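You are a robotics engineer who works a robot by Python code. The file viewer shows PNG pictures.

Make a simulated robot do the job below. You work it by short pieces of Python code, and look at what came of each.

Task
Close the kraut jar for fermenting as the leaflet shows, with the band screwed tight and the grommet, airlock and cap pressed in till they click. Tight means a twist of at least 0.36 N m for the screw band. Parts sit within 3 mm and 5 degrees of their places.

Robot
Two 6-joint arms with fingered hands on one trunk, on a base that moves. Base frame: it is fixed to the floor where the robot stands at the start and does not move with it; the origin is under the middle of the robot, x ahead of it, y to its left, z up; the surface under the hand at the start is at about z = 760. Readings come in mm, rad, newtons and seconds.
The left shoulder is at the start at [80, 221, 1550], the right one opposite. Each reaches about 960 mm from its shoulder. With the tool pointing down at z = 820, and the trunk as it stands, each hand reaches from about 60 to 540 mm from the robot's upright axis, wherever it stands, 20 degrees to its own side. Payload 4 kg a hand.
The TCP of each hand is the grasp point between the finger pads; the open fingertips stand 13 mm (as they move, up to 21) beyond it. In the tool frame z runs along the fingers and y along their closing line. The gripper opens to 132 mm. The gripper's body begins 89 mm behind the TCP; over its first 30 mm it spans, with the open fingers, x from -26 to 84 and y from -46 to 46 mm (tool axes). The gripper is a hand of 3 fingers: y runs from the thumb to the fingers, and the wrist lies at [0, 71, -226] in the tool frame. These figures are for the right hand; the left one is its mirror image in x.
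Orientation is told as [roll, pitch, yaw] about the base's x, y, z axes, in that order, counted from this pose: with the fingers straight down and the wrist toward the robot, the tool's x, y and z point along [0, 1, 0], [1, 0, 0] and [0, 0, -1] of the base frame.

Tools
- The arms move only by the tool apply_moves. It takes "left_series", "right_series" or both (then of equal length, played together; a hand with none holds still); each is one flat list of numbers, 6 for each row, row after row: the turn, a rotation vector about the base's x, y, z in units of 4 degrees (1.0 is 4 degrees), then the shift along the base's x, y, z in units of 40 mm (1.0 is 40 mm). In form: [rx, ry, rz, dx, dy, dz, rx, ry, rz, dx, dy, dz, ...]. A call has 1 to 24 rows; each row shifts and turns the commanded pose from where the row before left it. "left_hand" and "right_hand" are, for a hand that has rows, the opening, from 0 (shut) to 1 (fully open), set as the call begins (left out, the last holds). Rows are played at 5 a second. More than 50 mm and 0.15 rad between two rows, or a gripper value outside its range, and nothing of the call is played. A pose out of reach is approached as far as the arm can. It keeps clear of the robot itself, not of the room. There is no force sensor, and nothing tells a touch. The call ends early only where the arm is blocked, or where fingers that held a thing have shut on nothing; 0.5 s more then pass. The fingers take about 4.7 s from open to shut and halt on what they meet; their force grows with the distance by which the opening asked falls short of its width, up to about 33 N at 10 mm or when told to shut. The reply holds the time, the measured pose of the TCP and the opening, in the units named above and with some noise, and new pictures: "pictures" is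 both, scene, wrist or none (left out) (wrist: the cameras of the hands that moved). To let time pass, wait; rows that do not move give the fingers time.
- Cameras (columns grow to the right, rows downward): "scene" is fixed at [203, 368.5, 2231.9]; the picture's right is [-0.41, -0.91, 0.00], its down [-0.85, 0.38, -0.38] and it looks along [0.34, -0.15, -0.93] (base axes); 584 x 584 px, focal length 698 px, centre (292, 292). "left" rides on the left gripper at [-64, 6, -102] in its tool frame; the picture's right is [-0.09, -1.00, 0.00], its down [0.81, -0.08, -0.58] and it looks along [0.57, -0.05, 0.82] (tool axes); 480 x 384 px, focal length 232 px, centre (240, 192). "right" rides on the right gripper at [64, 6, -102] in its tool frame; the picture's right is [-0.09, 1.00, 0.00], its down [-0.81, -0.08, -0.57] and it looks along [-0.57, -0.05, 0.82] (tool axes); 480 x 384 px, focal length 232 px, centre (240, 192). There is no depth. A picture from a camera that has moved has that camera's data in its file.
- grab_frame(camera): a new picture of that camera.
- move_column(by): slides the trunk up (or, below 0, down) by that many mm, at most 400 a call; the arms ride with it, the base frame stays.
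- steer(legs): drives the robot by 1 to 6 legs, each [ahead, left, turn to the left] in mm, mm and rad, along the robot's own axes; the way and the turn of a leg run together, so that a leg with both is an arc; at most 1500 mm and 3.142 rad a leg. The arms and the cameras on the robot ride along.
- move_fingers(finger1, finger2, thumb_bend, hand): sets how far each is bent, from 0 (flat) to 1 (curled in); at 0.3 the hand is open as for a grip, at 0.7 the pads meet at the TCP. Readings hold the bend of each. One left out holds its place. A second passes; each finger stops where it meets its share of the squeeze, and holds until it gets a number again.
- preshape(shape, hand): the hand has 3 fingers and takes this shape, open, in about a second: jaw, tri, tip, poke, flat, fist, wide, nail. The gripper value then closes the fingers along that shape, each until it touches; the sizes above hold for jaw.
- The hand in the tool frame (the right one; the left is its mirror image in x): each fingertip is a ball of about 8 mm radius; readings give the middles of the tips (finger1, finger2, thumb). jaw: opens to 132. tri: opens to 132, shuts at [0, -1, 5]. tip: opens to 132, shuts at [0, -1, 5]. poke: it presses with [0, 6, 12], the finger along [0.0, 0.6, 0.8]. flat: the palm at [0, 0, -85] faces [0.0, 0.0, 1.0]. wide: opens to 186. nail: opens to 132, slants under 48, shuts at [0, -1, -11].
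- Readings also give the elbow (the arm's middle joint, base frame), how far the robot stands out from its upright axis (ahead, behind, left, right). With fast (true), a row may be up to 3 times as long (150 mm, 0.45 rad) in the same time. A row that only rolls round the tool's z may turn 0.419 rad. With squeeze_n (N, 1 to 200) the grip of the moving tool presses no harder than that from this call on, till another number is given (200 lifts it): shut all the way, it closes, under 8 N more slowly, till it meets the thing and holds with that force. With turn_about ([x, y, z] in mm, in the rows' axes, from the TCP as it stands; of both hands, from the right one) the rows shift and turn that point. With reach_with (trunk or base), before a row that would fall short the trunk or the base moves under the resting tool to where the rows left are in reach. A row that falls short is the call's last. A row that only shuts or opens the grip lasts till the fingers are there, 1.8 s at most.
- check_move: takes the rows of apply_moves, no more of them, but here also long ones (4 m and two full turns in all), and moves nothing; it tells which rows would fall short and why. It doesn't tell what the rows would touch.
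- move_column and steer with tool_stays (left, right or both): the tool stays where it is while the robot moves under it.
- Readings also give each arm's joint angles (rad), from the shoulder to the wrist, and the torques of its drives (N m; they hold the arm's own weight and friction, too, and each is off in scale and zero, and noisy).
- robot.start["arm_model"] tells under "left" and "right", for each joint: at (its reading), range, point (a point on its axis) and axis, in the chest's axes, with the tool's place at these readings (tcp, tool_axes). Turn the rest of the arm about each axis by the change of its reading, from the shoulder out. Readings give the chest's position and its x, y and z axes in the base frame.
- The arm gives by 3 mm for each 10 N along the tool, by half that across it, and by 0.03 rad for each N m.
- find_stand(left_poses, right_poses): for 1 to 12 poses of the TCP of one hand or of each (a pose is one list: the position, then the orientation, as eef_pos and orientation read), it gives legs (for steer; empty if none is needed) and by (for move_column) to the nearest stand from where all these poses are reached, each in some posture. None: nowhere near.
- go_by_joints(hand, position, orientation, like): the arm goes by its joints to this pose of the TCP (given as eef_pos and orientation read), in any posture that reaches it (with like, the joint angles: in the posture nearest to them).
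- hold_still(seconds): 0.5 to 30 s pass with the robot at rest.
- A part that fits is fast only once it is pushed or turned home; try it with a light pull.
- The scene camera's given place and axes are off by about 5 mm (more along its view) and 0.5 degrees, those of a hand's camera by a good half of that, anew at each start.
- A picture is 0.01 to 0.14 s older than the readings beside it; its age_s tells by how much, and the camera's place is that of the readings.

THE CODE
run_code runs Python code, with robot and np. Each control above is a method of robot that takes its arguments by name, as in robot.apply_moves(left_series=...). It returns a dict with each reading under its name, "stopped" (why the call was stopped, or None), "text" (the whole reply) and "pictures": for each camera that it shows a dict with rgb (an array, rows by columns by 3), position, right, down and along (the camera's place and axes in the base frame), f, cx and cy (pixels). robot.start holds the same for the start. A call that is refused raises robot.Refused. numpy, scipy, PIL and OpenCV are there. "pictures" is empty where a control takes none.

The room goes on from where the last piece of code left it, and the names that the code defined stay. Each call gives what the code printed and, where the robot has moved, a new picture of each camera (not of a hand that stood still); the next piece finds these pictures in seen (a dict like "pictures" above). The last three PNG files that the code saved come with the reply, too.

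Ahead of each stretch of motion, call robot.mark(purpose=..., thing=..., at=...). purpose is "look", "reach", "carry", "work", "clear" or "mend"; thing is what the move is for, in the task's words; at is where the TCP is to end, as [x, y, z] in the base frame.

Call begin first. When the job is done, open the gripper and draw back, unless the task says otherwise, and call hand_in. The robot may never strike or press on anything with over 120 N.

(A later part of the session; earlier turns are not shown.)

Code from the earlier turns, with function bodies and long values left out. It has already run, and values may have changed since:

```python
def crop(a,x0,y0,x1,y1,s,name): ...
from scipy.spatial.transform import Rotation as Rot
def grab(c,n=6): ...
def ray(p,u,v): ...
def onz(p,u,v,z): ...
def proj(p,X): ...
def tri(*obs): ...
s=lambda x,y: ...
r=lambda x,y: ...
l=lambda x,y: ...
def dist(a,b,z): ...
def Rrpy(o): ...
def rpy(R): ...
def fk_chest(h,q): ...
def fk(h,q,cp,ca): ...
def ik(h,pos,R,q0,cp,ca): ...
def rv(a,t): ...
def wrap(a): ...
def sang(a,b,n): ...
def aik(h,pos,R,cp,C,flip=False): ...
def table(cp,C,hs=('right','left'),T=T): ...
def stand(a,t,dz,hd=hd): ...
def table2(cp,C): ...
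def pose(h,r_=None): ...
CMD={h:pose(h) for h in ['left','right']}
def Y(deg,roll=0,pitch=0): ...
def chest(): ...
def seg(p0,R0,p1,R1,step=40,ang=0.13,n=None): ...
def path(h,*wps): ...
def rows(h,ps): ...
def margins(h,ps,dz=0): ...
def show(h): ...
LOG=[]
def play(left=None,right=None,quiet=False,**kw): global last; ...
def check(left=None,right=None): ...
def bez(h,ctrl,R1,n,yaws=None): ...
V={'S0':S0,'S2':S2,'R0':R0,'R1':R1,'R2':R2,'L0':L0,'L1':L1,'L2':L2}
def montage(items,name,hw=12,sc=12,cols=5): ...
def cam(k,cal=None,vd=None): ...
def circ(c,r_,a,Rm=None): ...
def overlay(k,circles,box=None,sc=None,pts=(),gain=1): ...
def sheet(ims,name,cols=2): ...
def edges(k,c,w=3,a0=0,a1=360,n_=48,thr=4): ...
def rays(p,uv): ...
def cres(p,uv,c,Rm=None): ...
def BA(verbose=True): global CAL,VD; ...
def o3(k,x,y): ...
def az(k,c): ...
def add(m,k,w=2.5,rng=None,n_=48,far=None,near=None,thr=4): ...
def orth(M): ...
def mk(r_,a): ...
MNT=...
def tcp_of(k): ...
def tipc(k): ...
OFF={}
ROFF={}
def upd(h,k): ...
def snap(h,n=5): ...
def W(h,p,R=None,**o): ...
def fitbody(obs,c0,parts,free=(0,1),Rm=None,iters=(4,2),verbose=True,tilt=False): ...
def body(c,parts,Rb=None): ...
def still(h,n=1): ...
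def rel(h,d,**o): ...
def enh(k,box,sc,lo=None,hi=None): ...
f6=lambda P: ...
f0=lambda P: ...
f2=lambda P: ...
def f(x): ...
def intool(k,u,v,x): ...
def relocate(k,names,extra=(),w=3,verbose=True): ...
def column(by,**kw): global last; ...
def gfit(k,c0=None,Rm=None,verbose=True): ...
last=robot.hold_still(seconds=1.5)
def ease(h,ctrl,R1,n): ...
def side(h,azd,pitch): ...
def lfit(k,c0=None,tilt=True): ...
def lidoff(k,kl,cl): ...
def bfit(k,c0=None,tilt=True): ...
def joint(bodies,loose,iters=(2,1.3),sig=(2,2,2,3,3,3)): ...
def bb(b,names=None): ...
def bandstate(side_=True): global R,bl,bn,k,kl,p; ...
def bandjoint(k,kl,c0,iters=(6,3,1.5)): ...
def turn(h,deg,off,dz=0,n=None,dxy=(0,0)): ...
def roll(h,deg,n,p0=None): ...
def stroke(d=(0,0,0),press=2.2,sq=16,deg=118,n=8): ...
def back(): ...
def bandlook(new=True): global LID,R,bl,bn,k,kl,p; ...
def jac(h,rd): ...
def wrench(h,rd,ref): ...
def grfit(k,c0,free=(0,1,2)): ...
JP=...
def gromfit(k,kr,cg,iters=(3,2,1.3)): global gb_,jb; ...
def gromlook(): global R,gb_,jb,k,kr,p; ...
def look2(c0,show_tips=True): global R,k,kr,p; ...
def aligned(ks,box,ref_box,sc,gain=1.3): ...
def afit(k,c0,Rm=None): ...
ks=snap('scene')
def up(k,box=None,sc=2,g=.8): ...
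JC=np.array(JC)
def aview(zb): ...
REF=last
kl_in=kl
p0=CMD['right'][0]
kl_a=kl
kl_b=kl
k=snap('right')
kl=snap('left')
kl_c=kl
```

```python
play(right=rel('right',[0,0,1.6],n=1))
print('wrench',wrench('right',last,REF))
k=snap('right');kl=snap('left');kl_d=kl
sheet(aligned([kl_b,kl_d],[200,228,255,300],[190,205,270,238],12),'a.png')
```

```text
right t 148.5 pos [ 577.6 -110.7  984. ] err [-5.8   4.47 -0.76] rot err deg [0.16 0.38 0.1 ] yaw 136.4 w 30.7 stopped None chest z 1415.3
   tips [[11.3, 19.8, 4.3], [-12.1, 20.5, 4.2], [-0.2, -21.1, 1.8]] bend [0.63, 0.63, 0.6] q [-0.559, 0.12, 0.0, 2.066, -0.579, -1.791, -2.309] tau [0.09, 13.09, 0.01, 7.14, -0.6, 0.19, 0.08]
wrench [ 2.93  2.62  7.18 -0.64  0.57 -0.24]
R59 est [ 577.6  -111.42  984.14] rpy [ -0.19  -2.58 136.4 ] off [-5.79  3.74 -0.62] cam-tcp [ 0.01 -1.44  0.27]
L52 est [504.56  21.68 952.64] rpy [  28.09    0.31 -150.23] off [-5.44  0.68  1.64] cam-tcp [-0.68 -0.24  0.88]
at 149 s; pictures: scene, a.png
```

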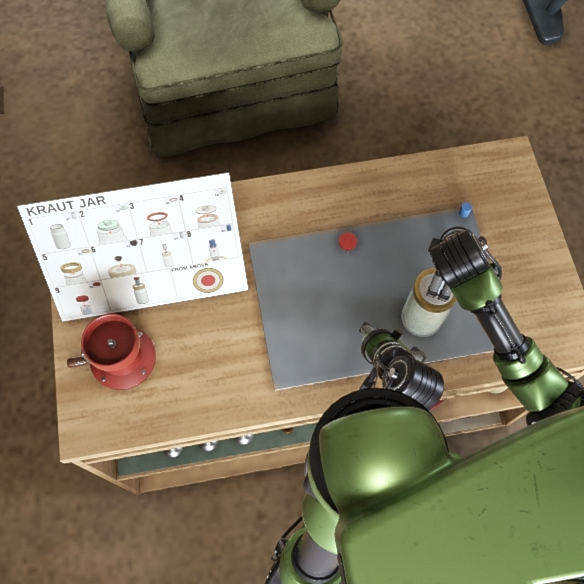

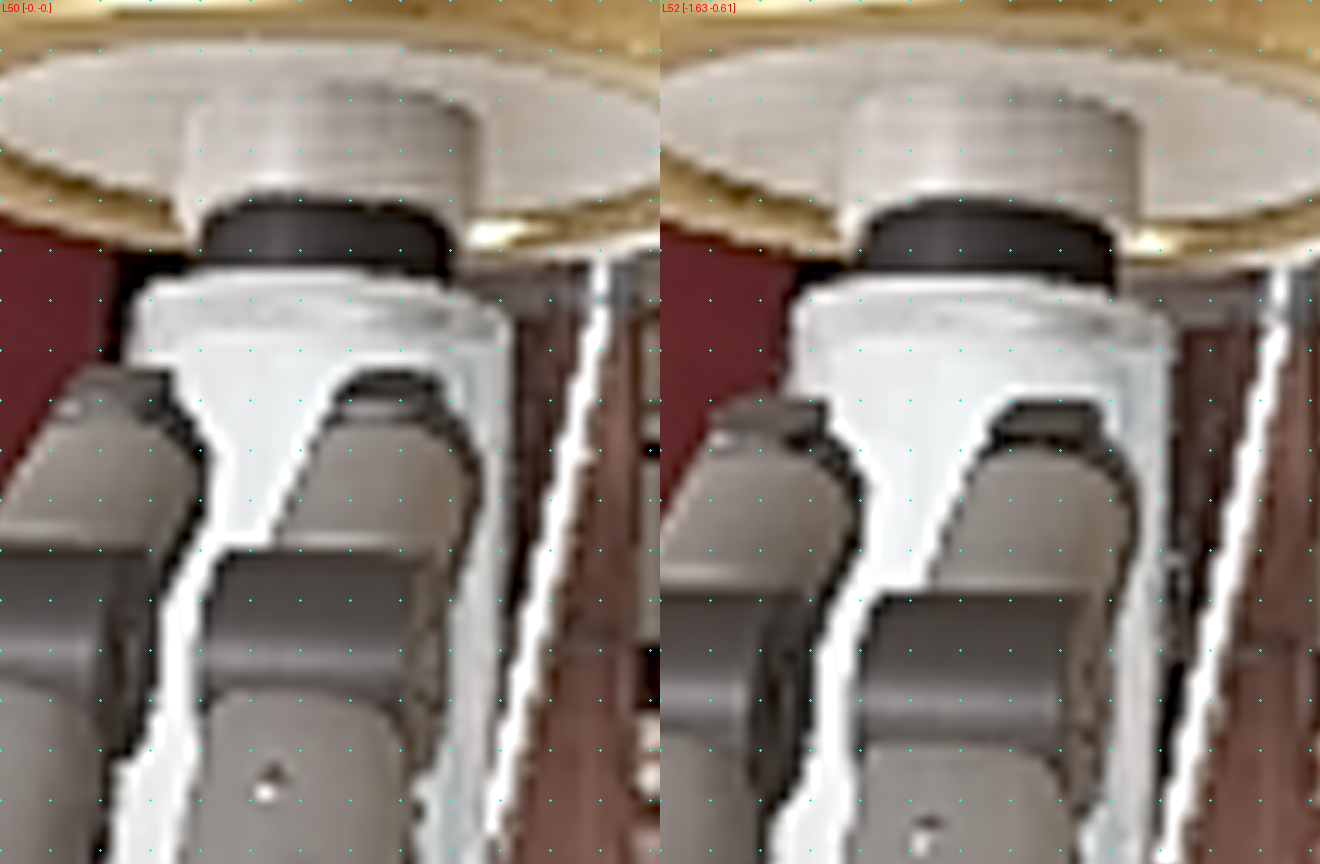

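```python
print(set((l['left_shape'],l['right_shape']) for l in LOG))
OFF['right']=np.array([-5.3,4,2.5])
for name,pp in [('float',[773.3,-324.7,802]),('cap',[813.7,-39.5,781]),('jar1030',[578,-110,1028]),('jar1045',[578,-110,1045]),('jar1062',[578,-110,1062])]:
    print(name,[(y,round(float(margins('right',[(np.array(pp)-OFF['right'],Y(y))])[0]),2)) for y in range(105,200,15)])
for name,pp in [('cap',[813.7,-39.5,781]),('jar1030',[578,-110,1028]),('jar1045',[578,-110,1045])]:
    print('L',name,[(y,round(float(margins('left',[(np.array(pp)-OFF['left'],Y(y))])[0]),2)) for y in range(-135,-215,-15)])
for l in LOG:
    print(l['time_s'],l['left_eef_pos'],l['left_width'],l['right_eef_pos'],l['right_width'])
up(ks,[10,165,255,330],5,1.6).save('a.png')
```

```text
{('jaw', 'jaw')}
float [(105, 0.11), (120, 0.34), (135, 0.46), (150, 0.35), (165, -0.08), (180, 0.24), (195, 0.48)]
cap [(105, -0.86), (120, -0.7), (135, -0.56), (150, -0.43), (165, -0.34), (180, -0.28), (195, -0.27)]
jar1030 [(105, -0.11), (120, 0.02), (135, 0.15), (150, 0.25), (165, 0.23), (180, 0.01), (195, -0.06)]
jar1045 [(105, -0.14), (120, -0.01), (135, 0.11), (150, 0.21), (165, 0.22), (180, 0.0), (195, -0.06)]
jar1062 [(105, -0.17), (120, -0.05), (135, 0.07), (150, 0.16), (165, 0.2), (180, -0.0), (195, -0.07)]
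L cap [(-135, -0.26), (-150, 0.21), (-165, 0.38), (-180, 0.48), (-195, 0.23), (-210, -0.06)]
L jar1030 [(-135, -0.15), (-150, -0.01), (-165, 0.12), (-180, 0.23), (-195, 0.33), (-210, 0.15)]
L jar1045 [(-135, -0.18), (-150, -0.04), (-165, 0.08), (-180, 0.19), (-195, 0.28), (-210, 0.13)]
7.1 [810.4, 78.3, 969.2] 105.4 [485.5, -232.3, 888.4] 48.8
10.4 [810.5, 78.3, 969.2] 105.4 [496.9, -231.9, 816.0] 39.1
11.7 [810.1, 78.7, 969.3] 105.4 [519.2, -247.4, 794.6] 39.4
13.5 [810.7, 78.2, 969.2] 105.4 [520.9, -249.1, 795.5] 19.0
15.7 [810.6, 78.4, 969.2] 105.4 [528.4, -197.5, 974.9] 18.4
17.2 [810.5, 78.5, 969.2] 105.4 [585.0, -109.7, 972.0] 18.4
18.8 [810.1, 78.7, 969.2] 105.4 [583.2, -110.8, 933.2] 18.7
20.7 [810.5, 78.6, 969.0] 105.4 [582.5, -109.8, 981.1] 25.2
23.3 [820.9, 83.1, 960.2] 105.4 [591.4, -333.9, 1002.3] 44.7
26.6 [821.7, 86.3, 782.6] 94.1 [591.5, -333.1, 867.5] 44.7
27.8 [821.8, 84.2, 783.3] 73.4 [591.4, -333.1, 867.3] 44.7
29.3 [822.0, 85.0, 809.0] 72.7 [591.6, -333.0, 867.4] 44.7
34.2 [579.6, -111.0, 963.1] 72.7 [591.3, -333.8, 866.2] 44.7
35.5 [579.2, -107.7, 948.5] 73.2 [591.1, -333.8, 866.2] 44.7
36.3 [578.9, -108.4, 946.5] 73.3 [591.1, -333.5, 866.2] 44.7
37.6 [579.1, -111.8, 944.5] 73.0 [590.8, -334.0, 866.3] 44.7
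40.2 [579.4, -111.4, 985.8] 125.1 [591.1, -334.2, 866.1] 44.7
43.7 [519.2, -5.7, 863.7] 131.0 [609.7, -251.5, 811.4] 44.7
44.7 [519.3, -5.7, 863.7] 131.0 [612.4, -251.1, 793.7] 37.5
46.3 [519.1, -5.6, 863.7] 131.0 [612.4, -250.6, 793.7] 20.2
47.7 [519.1, -5.7, 863.8] 131.0 [611.9, -252.1, 791.6] 30.6
48.8 [519.2, -5.7, 863.7] 131.0 [611.9, -252.2, 791.1] 22.8
51.9 [519.2, -5.4, 863.7] 131.0 [582.7, -111.2, 973.6] 22.6
53.0 [519.3, -5.5, 863.7] 131.0 [580.7, -109.9, 962.2] 22.6
53.8 [519.0, -5.5, 863.8] 131.0 [579.8, -109.6, 957.2] 22.5
55.9 [519.3, -5.4, 863.7] 131.0 [581.2, -108.8, 987.7] 53.3
58.9 [519.3, -5.3, 863.7] 131.0 [782.9, -116.1, 811.9] 109.9
59.9 [519.4, -5.3, 863.7] 131.0 [780.2, -113.9, 785.4] 100.4
61.2 [519.3, -5.3, 863.7] 131.0 [780.2, -114.1, 785.2] 81.1
67.0 [518.9, -6.0, 863.7] 131.0 [579.7, -107.8, 965.2] 80.9
68.7 [519.0, -6.0, 863.7] 131.0 [579.6, -106.8, 951.5] 81.0
69.6 [518.3, -7.5, 864.0] 131.0 [580.8, -106.7, 948.1] 80.8
71.3 [577.2, -107.9, 819.7] 107.6 [580.8, -106.9, 948.0] 80.8
72.5 [577.2, -107.9, 819.4] 82.2 [580.7, -106.8, 947.9] 80.8
76.0 [576.9, -107.9, 819.5] 82.4 [580.9, -111.5, 946.1] 80.8
79.1 [576.8, -107.8, 819.4] 82.4 [577.3, -110.6, 947.0] 100.5
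80.5 [576.7, -107.8, 819.4] 82.4 [577.6, -110.2, 946.9] 80.3
82.9 [576.9, -107.9, 819.4] 82.3 [578.4, -110.4, 944.1] 80.6
86.3 [576.8, -107.9, 819.4] 82.3 [579.1, -109.6, 943.4] 94.2
87.4 [576.8, -107.9, 819.4] 82.3 [579.0, -109.5, 943.3] 82.4
90.5 [577.7, -106.9, 819.8] 82.3 [578.0, -109.4, 942.4] 81.9
93.5 [577.7, -106.9, 819.8] 82.3 [578.8, -109.1, 943.9] 95.1
95.3 [577.6, -106.9, 819.8] 82.3 [578.6, -109.9, 942.7] 80.9
98.2 [577.9, -106.9, 819.8] 82.2 [577.6, -109.6, 941.0] 80.8
99.0 [577.1, -109.2, 819.6] 82.1 [578.5, -108.9, 941.0] 81.0
101.9 [524.5, -34.2, 852.9] 112.9 [579.2, -112.2, 990.8] 101.1
105.8 [782.2, 179.9, 985.3] 39.5 [560.8, -290.9, 984.1] 55.7
110.2 [785.0, 187.8, 786.7] 32.8 [560.9, -291.1, 984.5] 55.7
111.8 [784.1, 185.1, 787.9] 17.6 [560.9, -291.2, 984.4] 55.7
116.1 [578.8, -109.6, 977.9] 16.9 [560.3, -290.9, 984.1] 55.7
117.4 [579.4, -109.1, 967.2] 17.0 [559.8, -291.1, 984.2] 55.7
118.7 [577.9, -109.1, 964.6] 17.9 [559.2, -290.8, 985.0] 55.7
120.7 [580.1, -106.5, 979.6] 26.1 [560.1, -291.9, 984.9] 55.7
122.3 [580.1, -106.5, 979.5] 0.0 [560.2, -291.9, 984.8] 55.7
124.0 [579.5, -110.5, 971.1] 0.0 [558.8, -290.3, 986.2] 55.7
125.1 [579.1, -110.4, 970.1] 0.0 [558.6, -289.4, 985.7] 55.7
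126.2 [580.0, -109.7, 976.3] 0.0 [560.7, -291.4, 985.5] 55.7
127.5 [580.1, -109.9, 975.9] 29.5 [560.7, -291.6, 985.0] 55.7
128.4 [580.1, -108.5, 962.9] 29.3 [559.7, -291.2, 984.5] 55.7
129.9 [579.9, -108.4, 962.5] 18.8 [559.8, -291.3, 984.4] 55.7
130.6 [579.7, -108.0, 964.4] 17.3 [559.9, -291.5, 984.3] 55.7
134.4 [505.5, 20.6, 953.6] 59.2 [710.7, -239.7, 877.5] 52.1
135.7 [505.7, 20.9, 953.2] 59.2 [709.8, -240.5, 818.2] 44.9
137.4 [505.6, 21.0, 953.2] 59.2 [708.7, -243.3, 818.0] 28.3
138.7 [505.5, 21.0, 953.2] 59.2 [710.0, -241.9, 863.6] 28.3
141.4 [505.0, 21.8, 952.7] 59.2 [580.5, -111.7, 1015.6] 28.3
142.7 [505.0, 21.8, 952.8] 59.2 [581.2, -110.5, 1007.6] 28.0
144.1 [505.1, 21.7, 952.7] 59.2 [577.1, -111.9, 991.9] 27.8
146.1 [504.6, 22.2, 952.6] 59.2 [579.7, -110.1, 983.3] 29.7
146.9 [503.5, 22.3, 953.3] 59.2 [580.2, -110.7, 981.8] 31.1
148.1 [505.1, 21.7, 952.3] 59.2 [577.6, -111.1, 983.7] 30.9
148.5 [504.9, 21.8, 952.2] 59.2 [577.6, -110.7, 984.0] 30.7
at 149 s; pictures: a.png
```

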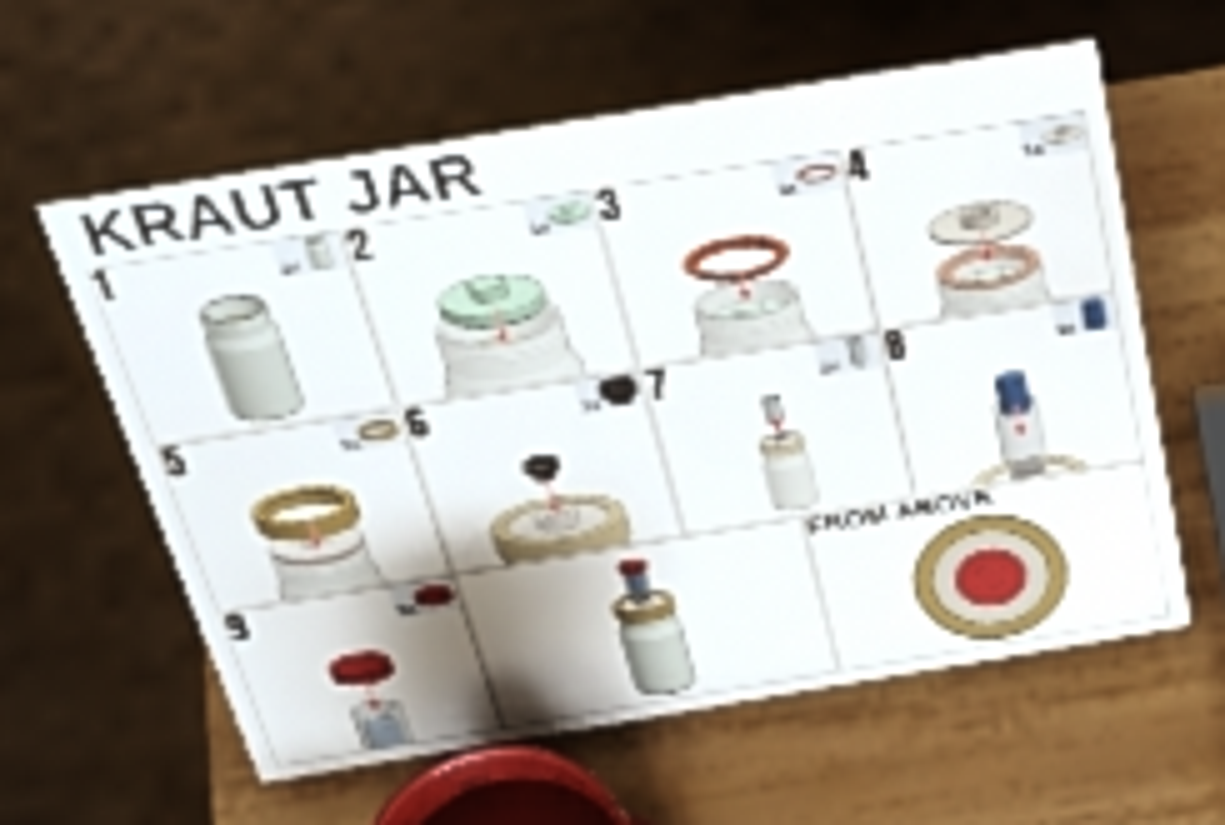

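```python
print(np.degrees(rpy(side('left',45,62))), side('left',45,62))
T=np.array([577.7,-110.2,1020])
tR,MR=MNT['R']
res=[]
for azd in range(0,91,10):
  for pitch in (55,62,70):
    Rr=side('left',azd,pitch)
    for dist in (170,200):
      for el in (14,20):
        a=np.radians(azd);cp=T-dist*np.array([np.cos(a),np.sin(a),0])+[0,0,dist*np.tan(np.radians(el))]
        p=cp-Rr@tR;M=Rr@MR;d=M.T@(T-cp);uv=np.array([240,192])+232*d[:2]/d[2]
        m=margins('right',[(p-OFF['right'],Rr)])[0]
        if m>0.1 and uv[1]<335: res.append((azd,pitch,dist,el,np.round(p),np.round(uv),round(m,2),np.round(p+Rr@[0,71,-226])))
for r_ in res: print(r_)
```

```text
[-28.   0. 135.] [[-0.62 -0.71  0.33]
 [-0.62  0.71  0.33]
 [-0.47  0.   -0.88]]
(0, 55, 170, 14, array([ 518., -116., 1016.]), array([254., 215.]), np.float64(0.13), array([ 389.,  -45., 1201.]))
(10, 55, 170, 14, array([ 520., -126., 1016.]), array([254., 215.]), np.float64(0.15), array([ 380.,  -79., 1201.]))
(10, 55, 170, 20, array([ 520., -126., 1035.]), array([252., 191.]), np.float64(0.11), array([ 380.,  -79., 1220.]))
(10, 62, 170, 14, array([ 514., -128., 1003.]), array([257., 245.]), np.float64(0.19), array([ 397.,  -76., 1202.]))
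(10, 62, 170, 20, array([ 514., -128., 1022.]), array([255., 220.]), np.float64(0.15), array([ 397.,  -76., 1222.]))
(10, 62, 200, 14, array([ 484., -133., 1010.]), array([257., 245.]), np.float64(0.1), array([ 368.,  -81., 1210.]))
(10, 70, 170, 14, array([ 505., -129.,  989.]), array([259., 280.]), np.float64(0.12), array([ 416.,  -73., 1201.]))
(20, 55, 170, 14, array([ 524., -136., 1016.]), array([254., 215.]), np.float64(0.12), array([ 378., -114., 1201.]))
(20, 62, 170, 14, array([ 518., -138., 1003.]), array([257., 245.]), np.float64(0.15), array([ 394., -108., 1202.]))
(20, 62, 170, 20, array([ 518., -138., 1022.]), array([255., 220.]), np.float64(0.12), array([ 394., -108., 1222.]))
(20, 70, 170, 14, array([ 509., -142.,  989.]), array([259., 280.]), np.float64(0.2), array([ 412., -101., 1201.]))
(20, 70, 170, 20, array([ 509., -142., 1008.]), array([257., 253.]), np.float64(0.17), array([ 412., -101., 1221.]))
(20, 70, 200, 14, array([ 481., -152.,  996.]), array([259., 280.]), np.float64(0.12), array([ 384., -111., 1209.]))
(30, 55, 170, 14, array([ 529., -145., 1016.]), array([254., 215.]), np.float64(0.11), array([ 382., -148., 1201.]))
(30, 62, 170, 14, array([ 524., -148., 1003.]), array([257., 245.]), np.float64(0.14), array([ 396., -140., 1202.]))
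(30, 62, 170, 20, array([ 524., -148., 1022.]), array([255., 220.]), np.float64(0.1), array([ 396., -140., 1222.]))
(30, 70, 170, 14, array([ 516., -153.,  989.]), array([259., 280.]), np.float64(0.19), array([ 413., -130., 1201.]))
(30, 70, 170, 20, array([ 516., -153., 1008.]), array([257., 253.]), np.float64(0.15), array([ 413., -130., 1221.]))
(30, 70, 200, 14, array([ 490., -168.,  996.]), array([259., 280.]), np.float64(0.11), array([ 387., -145., 1209.]))
(40, 55, 170, 14, array([ 536., -153., 1016.]), array([254., 215.]), np.float64(0.13), array([ 391., -182., 1201.]))
(40, 62, 170, 14, array([ 531., -157., 1003.]), array([257., 245.]), np.float64(0.15), array([ 404., -171., 1202.]))
(40, 62, 170, 20, array([ 531., -157., 1022.]), array([255., 220.]), np.float64(0.11), array([ 404., -171., 1222.]))
(40, 70, 170, 14, array([ 524., -163.,  989.]), array([259., 280.]), np.float64(0.19), array([ 419., -158., 1201.]))
(40, 70, 170, 20, array([ 524., -163., 1008.]), array([257., 253.]), np.float64(0.16), array([ 419., -158., 1221.]))
(40, 70, 200, 14, array([ 501., -182.,  996.]), array([259., 280.]), np.float64(0.12), array([ 396., -178., 1209.]))
(50, 55, 170, 14, array([ 544., -159., 1016.]), array([254., 215.]), np.float64(0.17), array([ 407., -213., 1201.]))
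(50, 55, 170, 20, array([ 544., -159., 1035.]), array([252., 191.]), np.float64(0.13), array([ 407., -213., 1220.]))
(50, 55, 200, 14, array([ 525., -182., 1023.]), array([254., 215.]), np.float64(0.12), array([ 387., -236., 1208.]))
(50, 62, 170, 14, array([ 540., -164., 1003.]), array([257., 245.]), np.float64(0.19), array([ 417., -200., 1202.]))
(50, 62, 170, 20, array([ 540., -164., 1022.]), array([255., 220.]), np.float64(0.15), array([ 417., -200., 1222.]))
(50, 62, 200, 14, array([ 521., -187., 1010.]), array([257., 245.]), np.float64(0.13), array([ 398., -223., 1210.]))
(50, 70, 170, 14, array([ 534., -172.,  989.]), array([259., 280.]), np.float64(0.22), array([ 430., -185., 1201.]))
(50, 70, 170, 20, array([ 534., -172., 1008.]), array([257., 253.]), np.float64(0.18), array([ 430., -185., 1221.]))
(50, 70, 200, 14, array([ 515., -195.,  996.]), array([259., 280.]), np.float64(0.16), array([ 411., -208., 1209.]))
(50, 70, 200, 20, array([ 515., -195., 1019.]), array([257., 253.]), np.float64(0.11), array([ 411., -208., 1231.]))
(60, 55, 170, 14, array([ 553., -165., 1016.]), array([254., 215.]), np.float64(0.23), array([ 427., -241., 1201.]))
(60, 55, 170, 20, array([ 553., -165., 1035.]), array([252., 191.]), np.float64(0.19), array([ 427., -241., 1220.]))
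(60, 55, 200, 14, array([ 538., -190., 1023.]), array([254., 215.]), np.float64(0.19), array([ 412., -267., 1208.]))
(60, 55, 200, 20, array([ 538., -190., 1046.]), array([252., 191.]), np.float64(0.15), array([ 412., -267., 1231.]))
(60, 62, 170, 14, array([ 550., -170., 1003.]), array([257., 245.]), np.float64(0.24), array([ 435., -227., 1202.]))
(60, 62, 170, 20, array([ 550., -170., 1022.]), array([255., 220.]), np.float64(0.2), array([ 435., -227., 1222.]))
(60, 62, 200, 14, array([ 535., -196., 1010.]), array([257., 245.]), np.float64(0.2), array([ 420., -253., 1210.]))
(60, 62, 200, 20, array([ 535., -196., 1033.]), array([255., 220.]), np.float64(0.16), array([ 420., -253., 1233.]))
(60, 70, 170, 14, array([ 545., -178.,  989.]), array([259., 280.]), np.float64(0.26), array([ 445., -210., 1201.]))
(60, 70, 170, 20, array([ 545., -178., 1008.]), array([257., 253.]), np.float64(0.22), array([ 445., -210., 1221.]))
(60, 70, 200, 14, array([ 530., -204.,  996.]), array([259., 280.]), np.float64(0.22), array([ 430., -236., 1209.]))
(60, 70, 200, 20, array([ 530., -204., 1019.]), array([257., 253.]), np.float64(0.17), array([ 430., -236., 1231.]))
(70, 55, 170, 14, array([ 563., -168., 1016.]), array([254., 215.]), np.float64(0.25), array([ 452., -265., 1201.]))
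(70, 55, 170, 20, array([ 563., -168., 1035.]), array([252., 191.]), np.float64(0.27), array([ 452., -265., 1220.]))
(70, 55, 200, 14, array([ 553., -196., 1023.]), array([254., 215.]), np.float64(0.18), array([ 442., -294., 1208.]))
(70, 55, 200, 20, array([ 553., -196., 1046.]), array([252., 191.]), np.float64(0.22), array([ 442., -294., 1231.]))
(70, 62, 170, 14, array([ 561., -174., 1003.]), array([257., 245.]), np.float64(0.23), array([ 458., -249., 1202.]))
(70, 62, 170, 20, array([ 561., -174., 1022.]), array([255., 220.]), np.float64(0.25), array([ 458., -249., 1222.]))
(70, 62, 200, 14, array([ 551., -202., 1010.]), array([257., 245.]), np.float64(0.16), array([ 448., -278., 1210.]))
(70, 62, 200, 20, array([ 551., -202., 1033.]), array([255., 220.]), np.float64(0.19), array([ 448., -278., 1233.]))
(70, 70, 170, 14, array([ 558., -183.,  989.]), array([259., 280.]), np.float64(0.21), array([ 465., -231., 1201.]))
(70, 70, 170, 20, array([ 558., -183., 1008.]), array([257., 253.]), np.float64(0.22), array([ 465., -231., 1221.]))
(70, 70, 200, 14, array([ 547., -211.,  996.]), array([259., 280.]), np.float64(0.13), array([ 454., -259., 1209.]))
(70, 70, 200, 20, array([ 547., -211., 1019.]), array([257., 253.]), np.float64(0.15), array([ 454., -259., 1231.]))
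(80, 55, 170, 20, array([ 573., -170., 1035.]), array([252., 191.]), np.float64(0.12), array([ 481., -285., 1220.]))
at 149 s; pictures: none, as the robot has not moved
```

```python
ROFF['right']=np.eye(3) if False else ROFF['right']
print(Rot.from_matrix(ROFF['right']).as_rotvec()*57.3,Rot.from_matrix(ROFF['left']).as_rotvec()*57.3)
def clear_al(h,ps,half,ztop=1020,r=17.3,extra=()):
    out=[]
    for p,R in ps:
        p=p+OFF[h];ds=[]
        for t,rr in [([12,half,5],9),([-12,half,5],9),([0,-half,4],10)]+list(extra):
            X=p+R@t;dr=max(0,np.hypot(*(X[:2]-JC[:2]))-r);dz=max(0,X[2]-ztop);ds.append(np.hypot(dr,dz)-rr)
        out.append(min(ds))
    return np.round(out)
Rf=Y(140);pf=np.array([773.3,-324.7,840])-Rf@[1.2,1.5,0]
Rc=Y(-170);pc=np.array([813.7,-39.5,822])-Rc@[-.7,1.5,0]
save=CMD['right'];CMD['right']=(save[0]+[0,0,-2.5],save[1])
o=OFF['right'];p0=CMD['right'][0]
pr=ease('right',[p0+[0,0,60],p0+[0,0,90],p0+[10,5,110],pf-o+[-20,20,230],pf-o+[0,0,70],pf-o],Rf,20)
print(clear_al('right',pr,37),margins('right',pr));print(np.round([p+o for p,_ in pr]))
CMD['right']=save
o=OFF['left']
pl=ease('left',[np.array([620,55,955])-o,pc-o+[-10,15,100],pc-o],ROFF['left'].T@Rc,20)
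print(margins('left',pl),clear_al('left',pl,38,ztop=1020,r=45))
check(left=pl,right=pr)
```

```text
[0.17 0.36 0.13] [-0.16 -0.06 -0.33]
[ 10.  11.  11.  11.  15.  20.  25.  29.  31.  43.  67. 102. 136. 165. 190. 209. 219. 224. 227. 227.] [0.22 0.19 0.17 0.14 0.12 0.11 0.11 0.12 0.16 0.21 0.28 0.38 0.42 0.42 0.43 0.45 0.47 0.49 0.51 0.53]
[[ 578. -111.  995.]
 [ 578. -111. 1006.]
 [ 579. -111. 1018.]
 [ 580. -112. 1030.]
 [ 582. -114. 1042.]
 [ 587. -119. 1051.]
 [ 595. -127. 1058.]
 [ 607. -139. 1062.]
 [ 625. -157. 1062.]
 [ 644. -178. 1057.]
 [ 666. -203. 1046.]
 [ 692. -231. 1028.]
 [ 715. -257. 1006.]
 [ 734. -278.  980.]
 [ 750. -297.  952.]
 [ 763. -311.  920.]
 [ 770. -319.  894.]
 [ 773. -323.  872.]
 [ 775. -324.  854.]
 [ 775. -325.  840.]]
[0.19 0.21 0.23 0.26 0.31 0.37 0.43 0.51 0.6  0.67 0.7  0.73 0.75 0.74 0.74 0.74 0.75 0.75 0.68 0.62] [ 83.  78.  72.  66.  60.  56.  56.  59.  67.  77.  88. 102. 115. 125. 135. 143. 149. 152. 154. 155.]
every row is in reach
left fingertips at the last pose, as now bent (base frame): [[775.0, -36.0, 817.0], [779.0, -60.0, 817.0], [852.0, -35.0, 818.0]]
right fingertips at the last pose, as now bent (base frame): [[751.0, -320.0, 836.0], [767.0, -302.0, 836.0], [790.0, -337.0, 838.0]]
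at 149 s; pictures: scene
```

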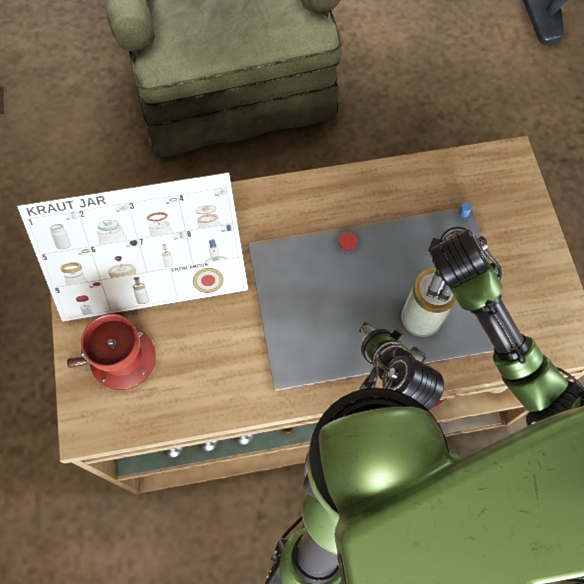

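```python
robot.mark(purpose='clear',thing='airlock',at=[587,-119,1051])
r0=rel('right',[0,0,-2.5],n=1)
play(right=r0*3+pr[:6],right_hand=0.42)
k=snap('right');kl=snap('left');kA=k;klA=kl
up(k).save('b.png')
cl=fitbody([(kl,'gb','near',80),(kl,'top','far',100),(kl,'bot','near',70)],JC,JP,free=(0,1,2))
im2=overlay(kl,body(cl,{n:JP[n] for n in ['in','top']})+[[cl[0],cl[1],cl[2]+17.5,17.3],[cl[0],cl[1],cl[2]+77,17.3]],box=[180,205,275,335],sc=8)
sheet([im2,enh(kl,[180,205,275,335],8)],'a.png')
```

```text
right t 150.9 pos [ 584.9 -118.8 1051.2] err [-7.67  4.11  2.38] rot err deg [ 0.12  0.33 -0.12] yaw 137.1 w 55.6 stopped None chest z 1414.8
   tips [[11.6, 34.3, 5.1], [-11.8, 35.2, 4.3], [-0.2, -37.4, 4.6]] bend [0.54, 0.54, 0.53] q [-0.534, 0.236, 0.0, 2.145, -0.602, -1.932, -2.452] tau [0.8, 12.6, -0.02, 4.37, -0.46, 0.43, 0.33]
R60 est [ 585.14 -118.82 1052.36] rpy [ -0.13  -1.94 137.14] off [-7.44  4.09  3.53] cam-tcp [ 0.47 -0.04  2.31]
L53 est [504.37  21.68 952.5 ] rpy [  28.1     0.32 -150.23] off [-5.63  0.68  1.5 ] cam-tcp [-0.66 -0.24  0.8 ]
fit [ 576.65 -109.18  942.34] axis [0. 0.] [('L53', 'gb', 26, -0.62, 0.89), ('L53', 'top', 27, -0.16, 0.25), ('L53', 'bot', 23, -0.0, 0.12)]
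at 151 s; pictures: scene, right, b.png, a.png
```

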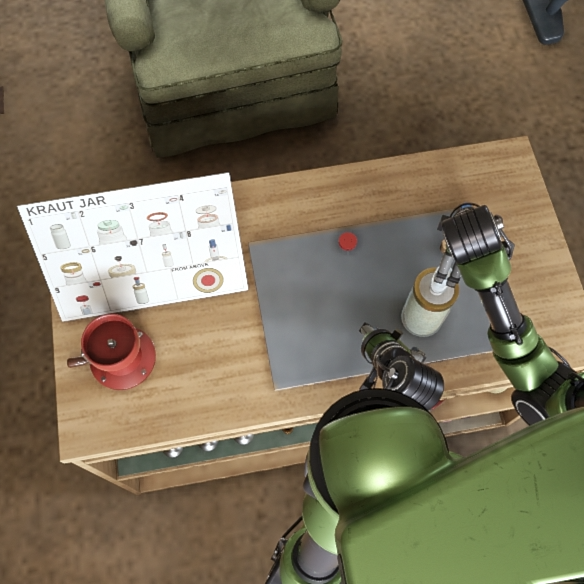

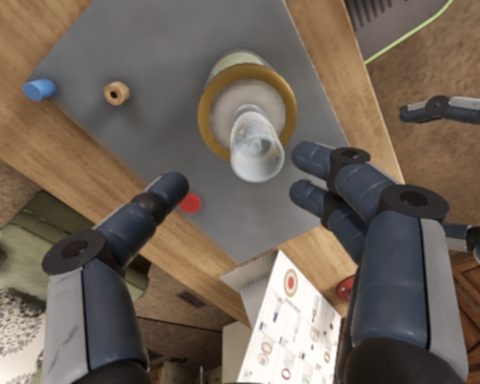

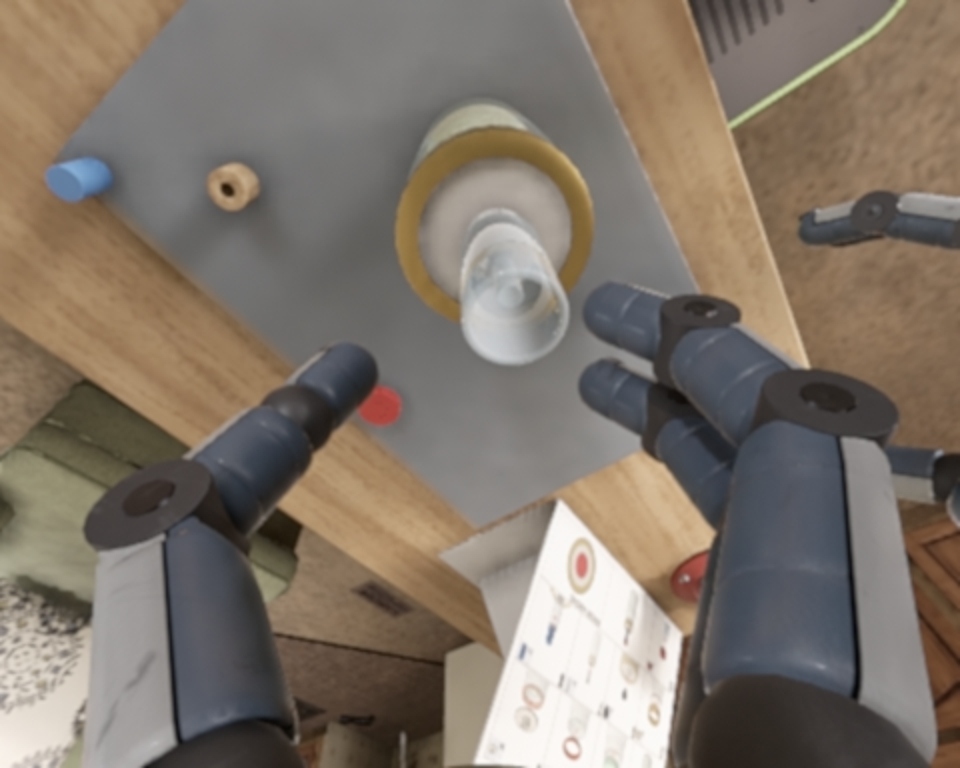

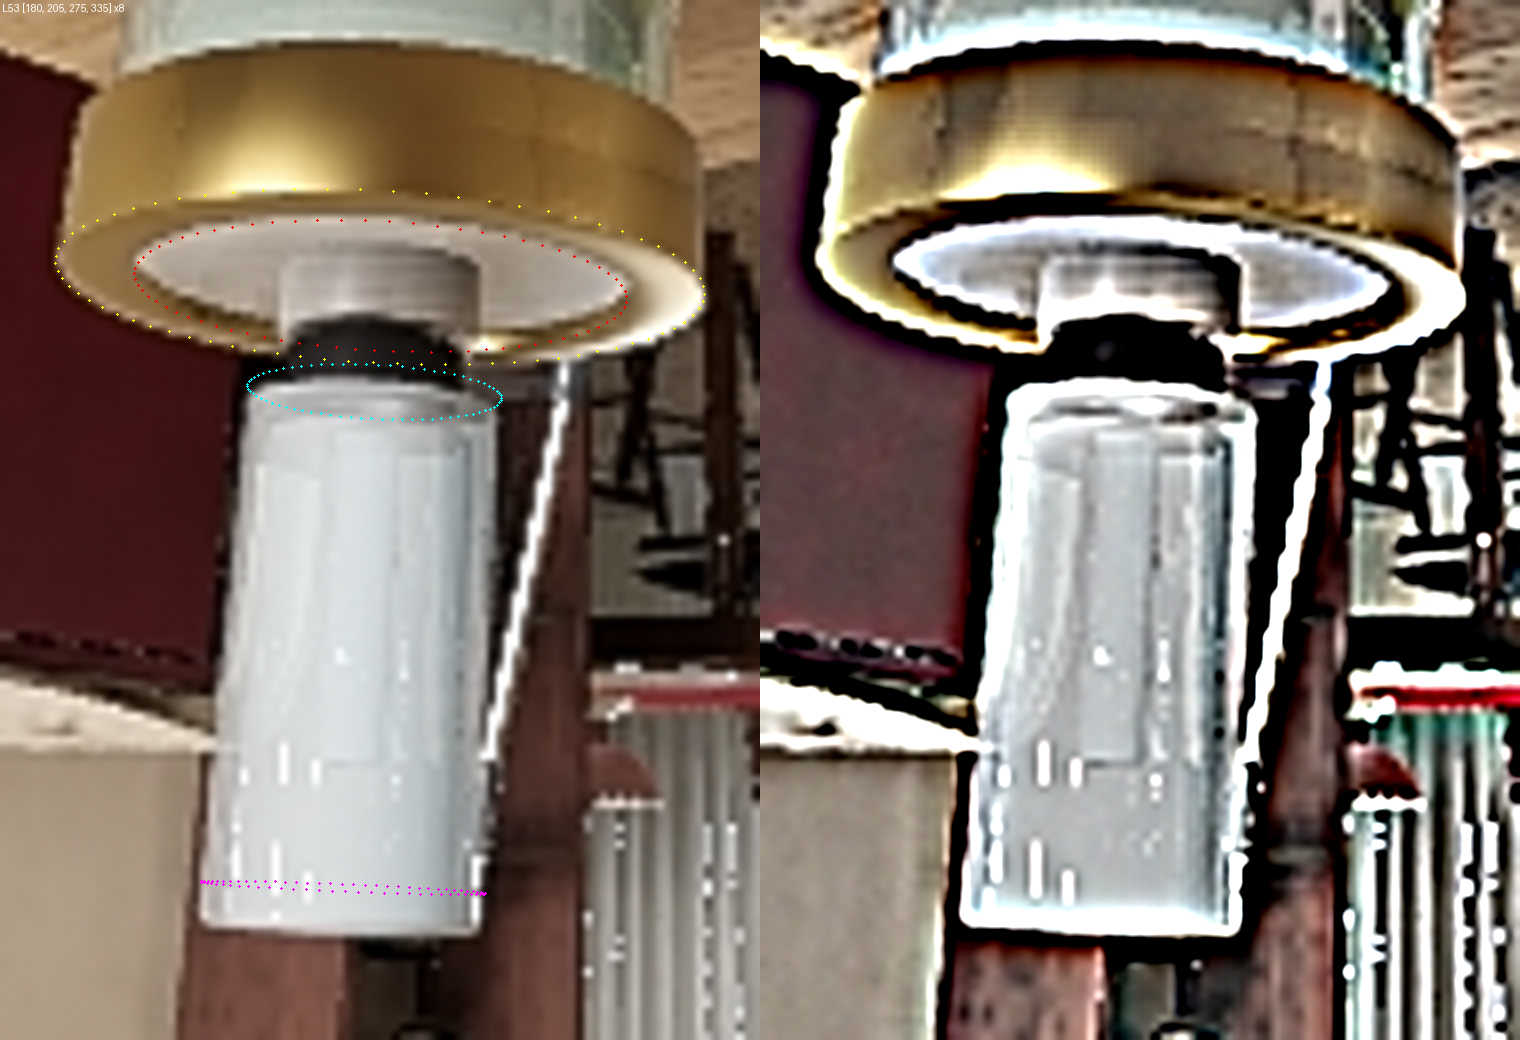

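```python
ims=aligned([kl_b,kl_a,kl_c,kl_d,klA,'L46'],[205,232,252,268],[190,205,270,238],12)
sheet(ims,'a.png',cols=3)
for kk in ['L46',kl_in,kl_a,kl_b,kl_c,kl_d,klA]:
    g=V[kk]['rgb'].astype(float).mean(-1)
    # centre column of grommet
    row=g[247,205:250];cx=205+np.mean(np.where(row<70)[0]);c0=int(round(cx))
    prof=g[205:262,c0-3:c0+4].mean(1)
    print(kk,round(cx,1),np.round(prof[2:9]),np.round(prof[24:31]),np.round(prof[36:52]))
```

```text
L46 229.2 [179. 177. 191.  77.  59.  66.  66.] [ 88.  99.  95. 161. 173. 170. 139.] [133. 148. 142. 123.  18.  17.  23.  24.  24.  25.  23.  23.  48.  45.  38.  48.]
L48 227.0 [191. 193. 199.  61.  65.  69.  69.] [ 90. 102.  98. 171. 163. 160. 139.] [150. 166. 163. 137.  30.  24.  30.  31.  32.  33.  29.  23. 134. 199. 182. 183.]
L49 228.4 [194. 191. 208.  76.  64.  70.  70.] [ 83. 104.  99. 166. 169. 162. 140.] [137. 152. 148. 118.  24.  20.  26.  27.  25.  21. 117. 197. 179. 208. 198. 203.]
L50 226.9 [189. 191. 197.  60.  65.  68.  69.] [ 87. 102.  98. 162. 154. 150. 134.] [148. 162. 164. 113.  20.  26.  30.  33.  29.  34. 190. 178. 192. 203. 194. 210.]
L51 226.0 [189. 205. 109.  55.  67.  68.  68.] [108. 107. 116. 155. 152. 144. 126.] [150. 163. 167. 101.  18.  25.  28.  30.  25.  34. 199. 174. 192. 205. 193. 207.]
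L52 226.0 [191. 215.  79.  58.  67.  68.  68.] [113. 108. 128. 160. 155. 147. 135.] [153. 168. 174.  66.  16.  26.  28.  30.  25.  36. 210. 173. 197. 209. 197. 211.]
L53 228.0 [182. 181. 194.  72.  60.  66.  66.] [ 93. 101.  95. 166. 176. 174. 138.] [138. 155. 152. 110.  28.  15.  23.  25.  26.  26.  19.  78. 194. 159. 193. 187.]
at 151 s; pictures: a.png
```

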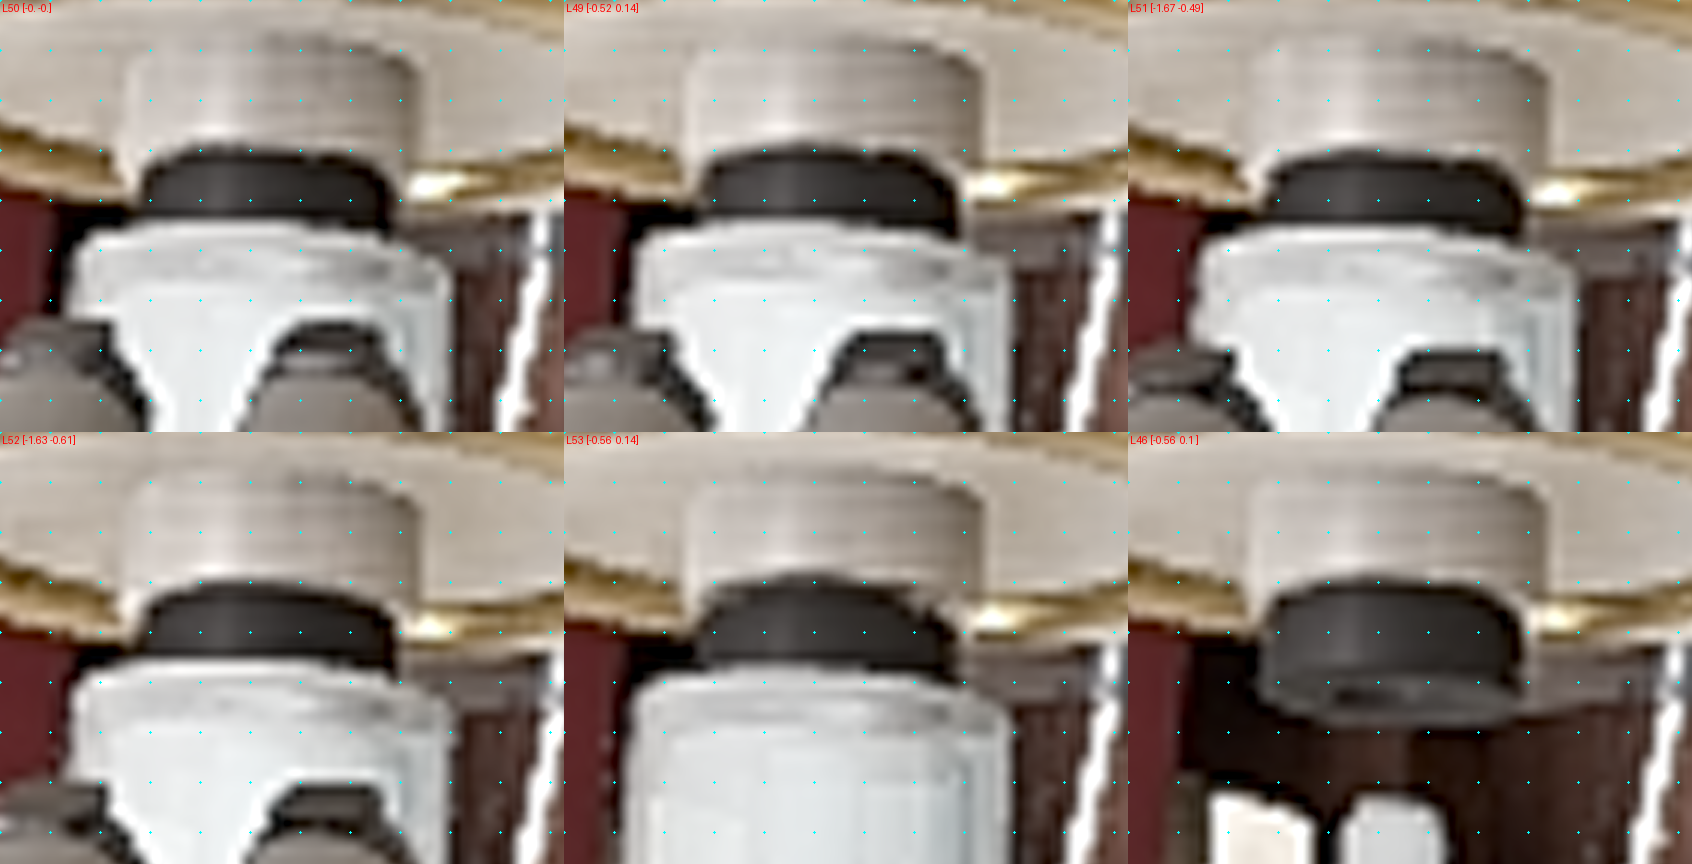

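```python
kl=snap('left',8)
np.set_printoptions(linewidth=220)
for kk in ['L46','L49',klA,kl]:
    g=V[kk]['rgb'].astype(float).mean(-1)
    print(kk);print(np.round(g[242:256,213:242]).astype(int))
sheet([up(kk,[207,232,250,265],16,.55) for kk in ['L46','L49',klA,kl]],'a.png')
```

```text
L54 est [504.37  21.68 952.5 ] rpy [  28.1     0.32 -150.23] off [-5.63  0.68  1.5 ] cam-tcp [-0.66 -0.24  0.8 ]
L46
[[149 143 193 184 183 181 182 186 195 205 201 185 172 163 155 150 146 150 139 132 126 117 107  98  87  80  83 153 140]
 [150 157 195 186 189 187 188 196 210 221 218 196 178 166 154 145 139 140 129 119 113 103  96  94  82  75  88 163 151]
 [130 164 204 196 200 200 173 167 148 135 122  88  85  86 100 109 122 160 147 139 152 135 118 110  95  85  92 154 144]
 [ 48 123 195 186 158 121  92  41  26  26  28  21  19  16  16  15  16  24  19  22  43  66  96 107  82  78  86 159 154]
 [ 77  97 174 139  32  23  28  29  35  39  43  36  30  26  23  20  16  14  12  10   6   5  36  99 138  90  74 100  85]
 [ 80  77 165  77  23  34  39  41  42  46  49  40  35  31  27  24  22  20  19  18  15  10   3  15  94 193 191 225 171]
 [137 116 109  45  30  39  42  45  46  52  53  43  37  33  29  25  23  21  20  18  16  14  10   1  39 214 208 243 222]
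 [ 19  49  37  64  36  40  44  47  50  57  57  44  40  34  30  26  23  21  19  18  17  15  12   5  18 141  66  60  64]
 [  0   2   2  40  39  41  46  50  52  61  60  47  42  36  31  27  24  22  20  19  18  15  13   7   9  97  82  79  81]
 [  2   1   1  44  41  45  48  52  56  63  60  46  39  33  28  24  22  19  18  19  17  15  13   7   9  79  63  56  57]
 [  2   1   1  48  45  44  39  39  37  33  31  30  29  29  27  24  21  20  21  16  15  14  11   7  39  93  73  59  63]
 [  2   1  15  47  35  35  38  39  37  40  34  40  40  45  51  57  51  47  42  41  36  33  18   3  23  72  65  65  68]
 [  2   1   1  48  46  41  38  34  40  12   9  17  21  28  39  58  47  42  45  52  53  52  49  37  29  71  66  68  73]
 [  3   2   1   2  16  46  52  42  34  26  24  25  26  31  35  37  38  40  40  43  46  49  52  49  61  75  62  51  43]]
L49
[[162 153 204 193 191 189 189 197 205 218 213 190 175 164 155 147 142 144 137 131 126 117 109 104  91  82  86 160 147]
 [162 156 206 194 198 198 198 209 224 236 232 204 184 168 154 142 133 131 123 115 110 100  97  98  85  76  91 170 157]
 [138 166 216 208 214 206 184 177 157 142 124  89  85 101  93 109 130 165 141 137 151 134 122 115  96  86  93 164 152]
 [ 51 129 202 185 129  92  69  43  28  28  29  23  19  19  15  15  27  53  19  20  38  61  96 114  87  81  89 168 161]
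 [ 81  92 165 116  26  23  29  32  36  41  46  37  32  28  23  20  14  14  11  10   6   3  40 108 143  94  76 116  98]
 [ 83  80 159  72  25  35  42  43  43  50  51  42  36  32  28  25  22  20  19  18  16  11   3  17  94 192 204 246 222]
 [149 127 119  46  30  38  43  46  48  55  55  44  38  34  29  26  22  22  19  19  17  14  10   1  38 212 239 250 244]
 [ 22  52  41  63  34  36  42  46  48  57  57  43  37  31  27  24  21  20  18  18  18  16  14   6  19 142  74  75  77]
 [  0   0   0  26  33  31  40  42  44  50  49  40  36  32  26  15  13  15  10  12  10  11  10   7  12 106  91  85  88]
 [ 31  42  43 100 157 154 191 192 196 194 191 189 186 180 150  97  83  85  40  35  27  27  13   0   4  78  65  54  58]
 [192 241 240 230 224 217 213 207 205 199 196 193 189 187 193 196 205 205 205 211 181 172 117  56  29  80  57  61  64]
 [214 205 200 194 188 189 189 188 186 188 180 208 205 201 184 178 175 157 156 150 151 154 161 166 156 135  75  62  64]
 [205 201 197 189 187 188 189 188 201 200 183 197 204 211 217 222 223 205 171 151 138 127 108 104 129 133 123 132 113]
 [209 203 198 199 197 187 183 181 176 179 187 186 190 203 213 214 205 194 165 152 138 129 108  92 130 133 118 114 122]]
L53
[[152 147 195 186 185 180 182 186 191 204 201 184 172 165 156 149 153 149 140 130 125 118 106  99  88  80  82 146 142]
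 [155 148 199 187 187 187 185 193 207 218 217 198 180 168 155 145 144 137 136 122 119 111 100  94  83  84  86 157 153]
 [130 144 211 197 203 192 169 152 146 120  81  75  70  63  79 103 141 160 155 142 154 140 126 106  92  94  92 152 145]
 [ 53 107 201 170 115  69  57  41  39  32  29  32  31  19  22  23  28  33  38  43  47  83  93  93  91  91  92 148 148]
 [ 86 110 181 107  79  57  48  24  25  28  31  27  23  22  19  17  13   9   4  18  52  91  81  81 111  83  81 116  98]
 [ 78  77 153  97  25  28  33  35  37  39  40  34  30  27  25  23  21  19  19  13  11  49  27 117 130 162 168 243 201]
 [139 116 107  29  28  36  38  39  39  45  43  36  32  28  26  24  22  21  19  17  13  11   2  20  98 178 239 251 245]
 [ 19  49  38  31  34  36  39  42  44  49  47  36  35  31  28  25  23  22  20  18  17  14  10   2  25 143  57  58  59]
 [  0   2   2  40  36  37  40  43  43  52  48  38  34  30  27  24  23  22  20  18  17  14  13   7  39  95  87  78  79]
 [  0   0   5  33  30  28  37  38  38  45  41  33  30  22  19  17  18  14  14  13  12  13  12   7  24  67  57  53  55]
 [ 30  34  38  41  95 105 146 146 145 151 145 137 136  97  83  82  83  33  32  26  25  13   4   2  34  86  71  57  61]
 [180 203 224 222 213 210 204 197 196 192 189 189 189 191 192 194 195 195 200 174 164 114  60  28  19  59  57  61  67]
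 [203 193 189 183 179 179 177 175 173 174 180 179 175 172 167 165 151 144 141 143 138 150 159 152 121 125  73  54  61]
 [190 188 186 176 177 178 178 180 191 191 183 186 193 200 205 206 209 177 160 137 128 118 102  97 128 123 113 102  66]]
L54
[[162 155 207 197 195 190 192 197 204 215 213 195 182 175 165 158 161 158 148 138 133 126 113 105  93  85  88 154 150]
 [164 157 211 198 198 197 197 204 219 231 229 209 190 178 163 153 153 145 144 130 126 118 106 100  88  90  91 167 162]
 [138 153 223 208 214 203 179 161 155 127  86  79  75  68  85 109 149 169 164 150 163 149 134 114  98  99  98 160 154]
 [ 56 114 212 180 121  74  61  43  40  35  31  35  33  21  23  25  30  35  41  46  49  89 100  99  97  96  98 157 157]
 [ 92 116 192 114  84  60  51  26  26  30  34  28  25  23  21  18  15  10   5  21  57  97  86  86 118  88  86 123 104]
 [ 83  83 162 103  27  30  36  37  39  42  43  36  33  30  27  24  23  22  21  14  11  53  30 123 137 172 179 245 214]
 [146 123 114  32  30  38  41  42  42  48  47  39  35  31  29  26  24  23  22  19  15  12   2  22 104 188 246 251 246]
 [ 21  53  42  33  37  39  42  46  46  52  50  39  38  34  30  28  25  24  22  20  18  16  12   2  27 152  62  63  64]
 [  0   2   2  42  38  40  43  46  46  55  51  41  37  32  30  26  24  23  22  20  18  16  14   8  41 101  92  83  84]
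 [  0   0   5  35  32  31  39  40  41  48  44  35  33  23  21  19  19  16  16  15  13  13  13   8  27  72  60  57  59]
 [ 33  37  41  45 101 113 155 154 154 159 154 145 146 103  88  88  88  36  35  28  27  14   5   2  36  91  76  60  66]
 [191 215 237 235 226 222 215 209 207 203 200 200 200 203 204 205 206 207 213 184 173 120  63  30  21  64  61  65  71]
 [215 204 200 194 189 189 188 185 183 185 190 189 185 182 177 175 160 153 149 152 146 160 170 161 128 132  77  57  65]
 [202 199 196 187 187 188 188 190 202 202 193 196 205 212 217 218 220 188 169 145 136 125 108 103 137 130 120 109  71]]
at 151 s; pictures: a.png
```

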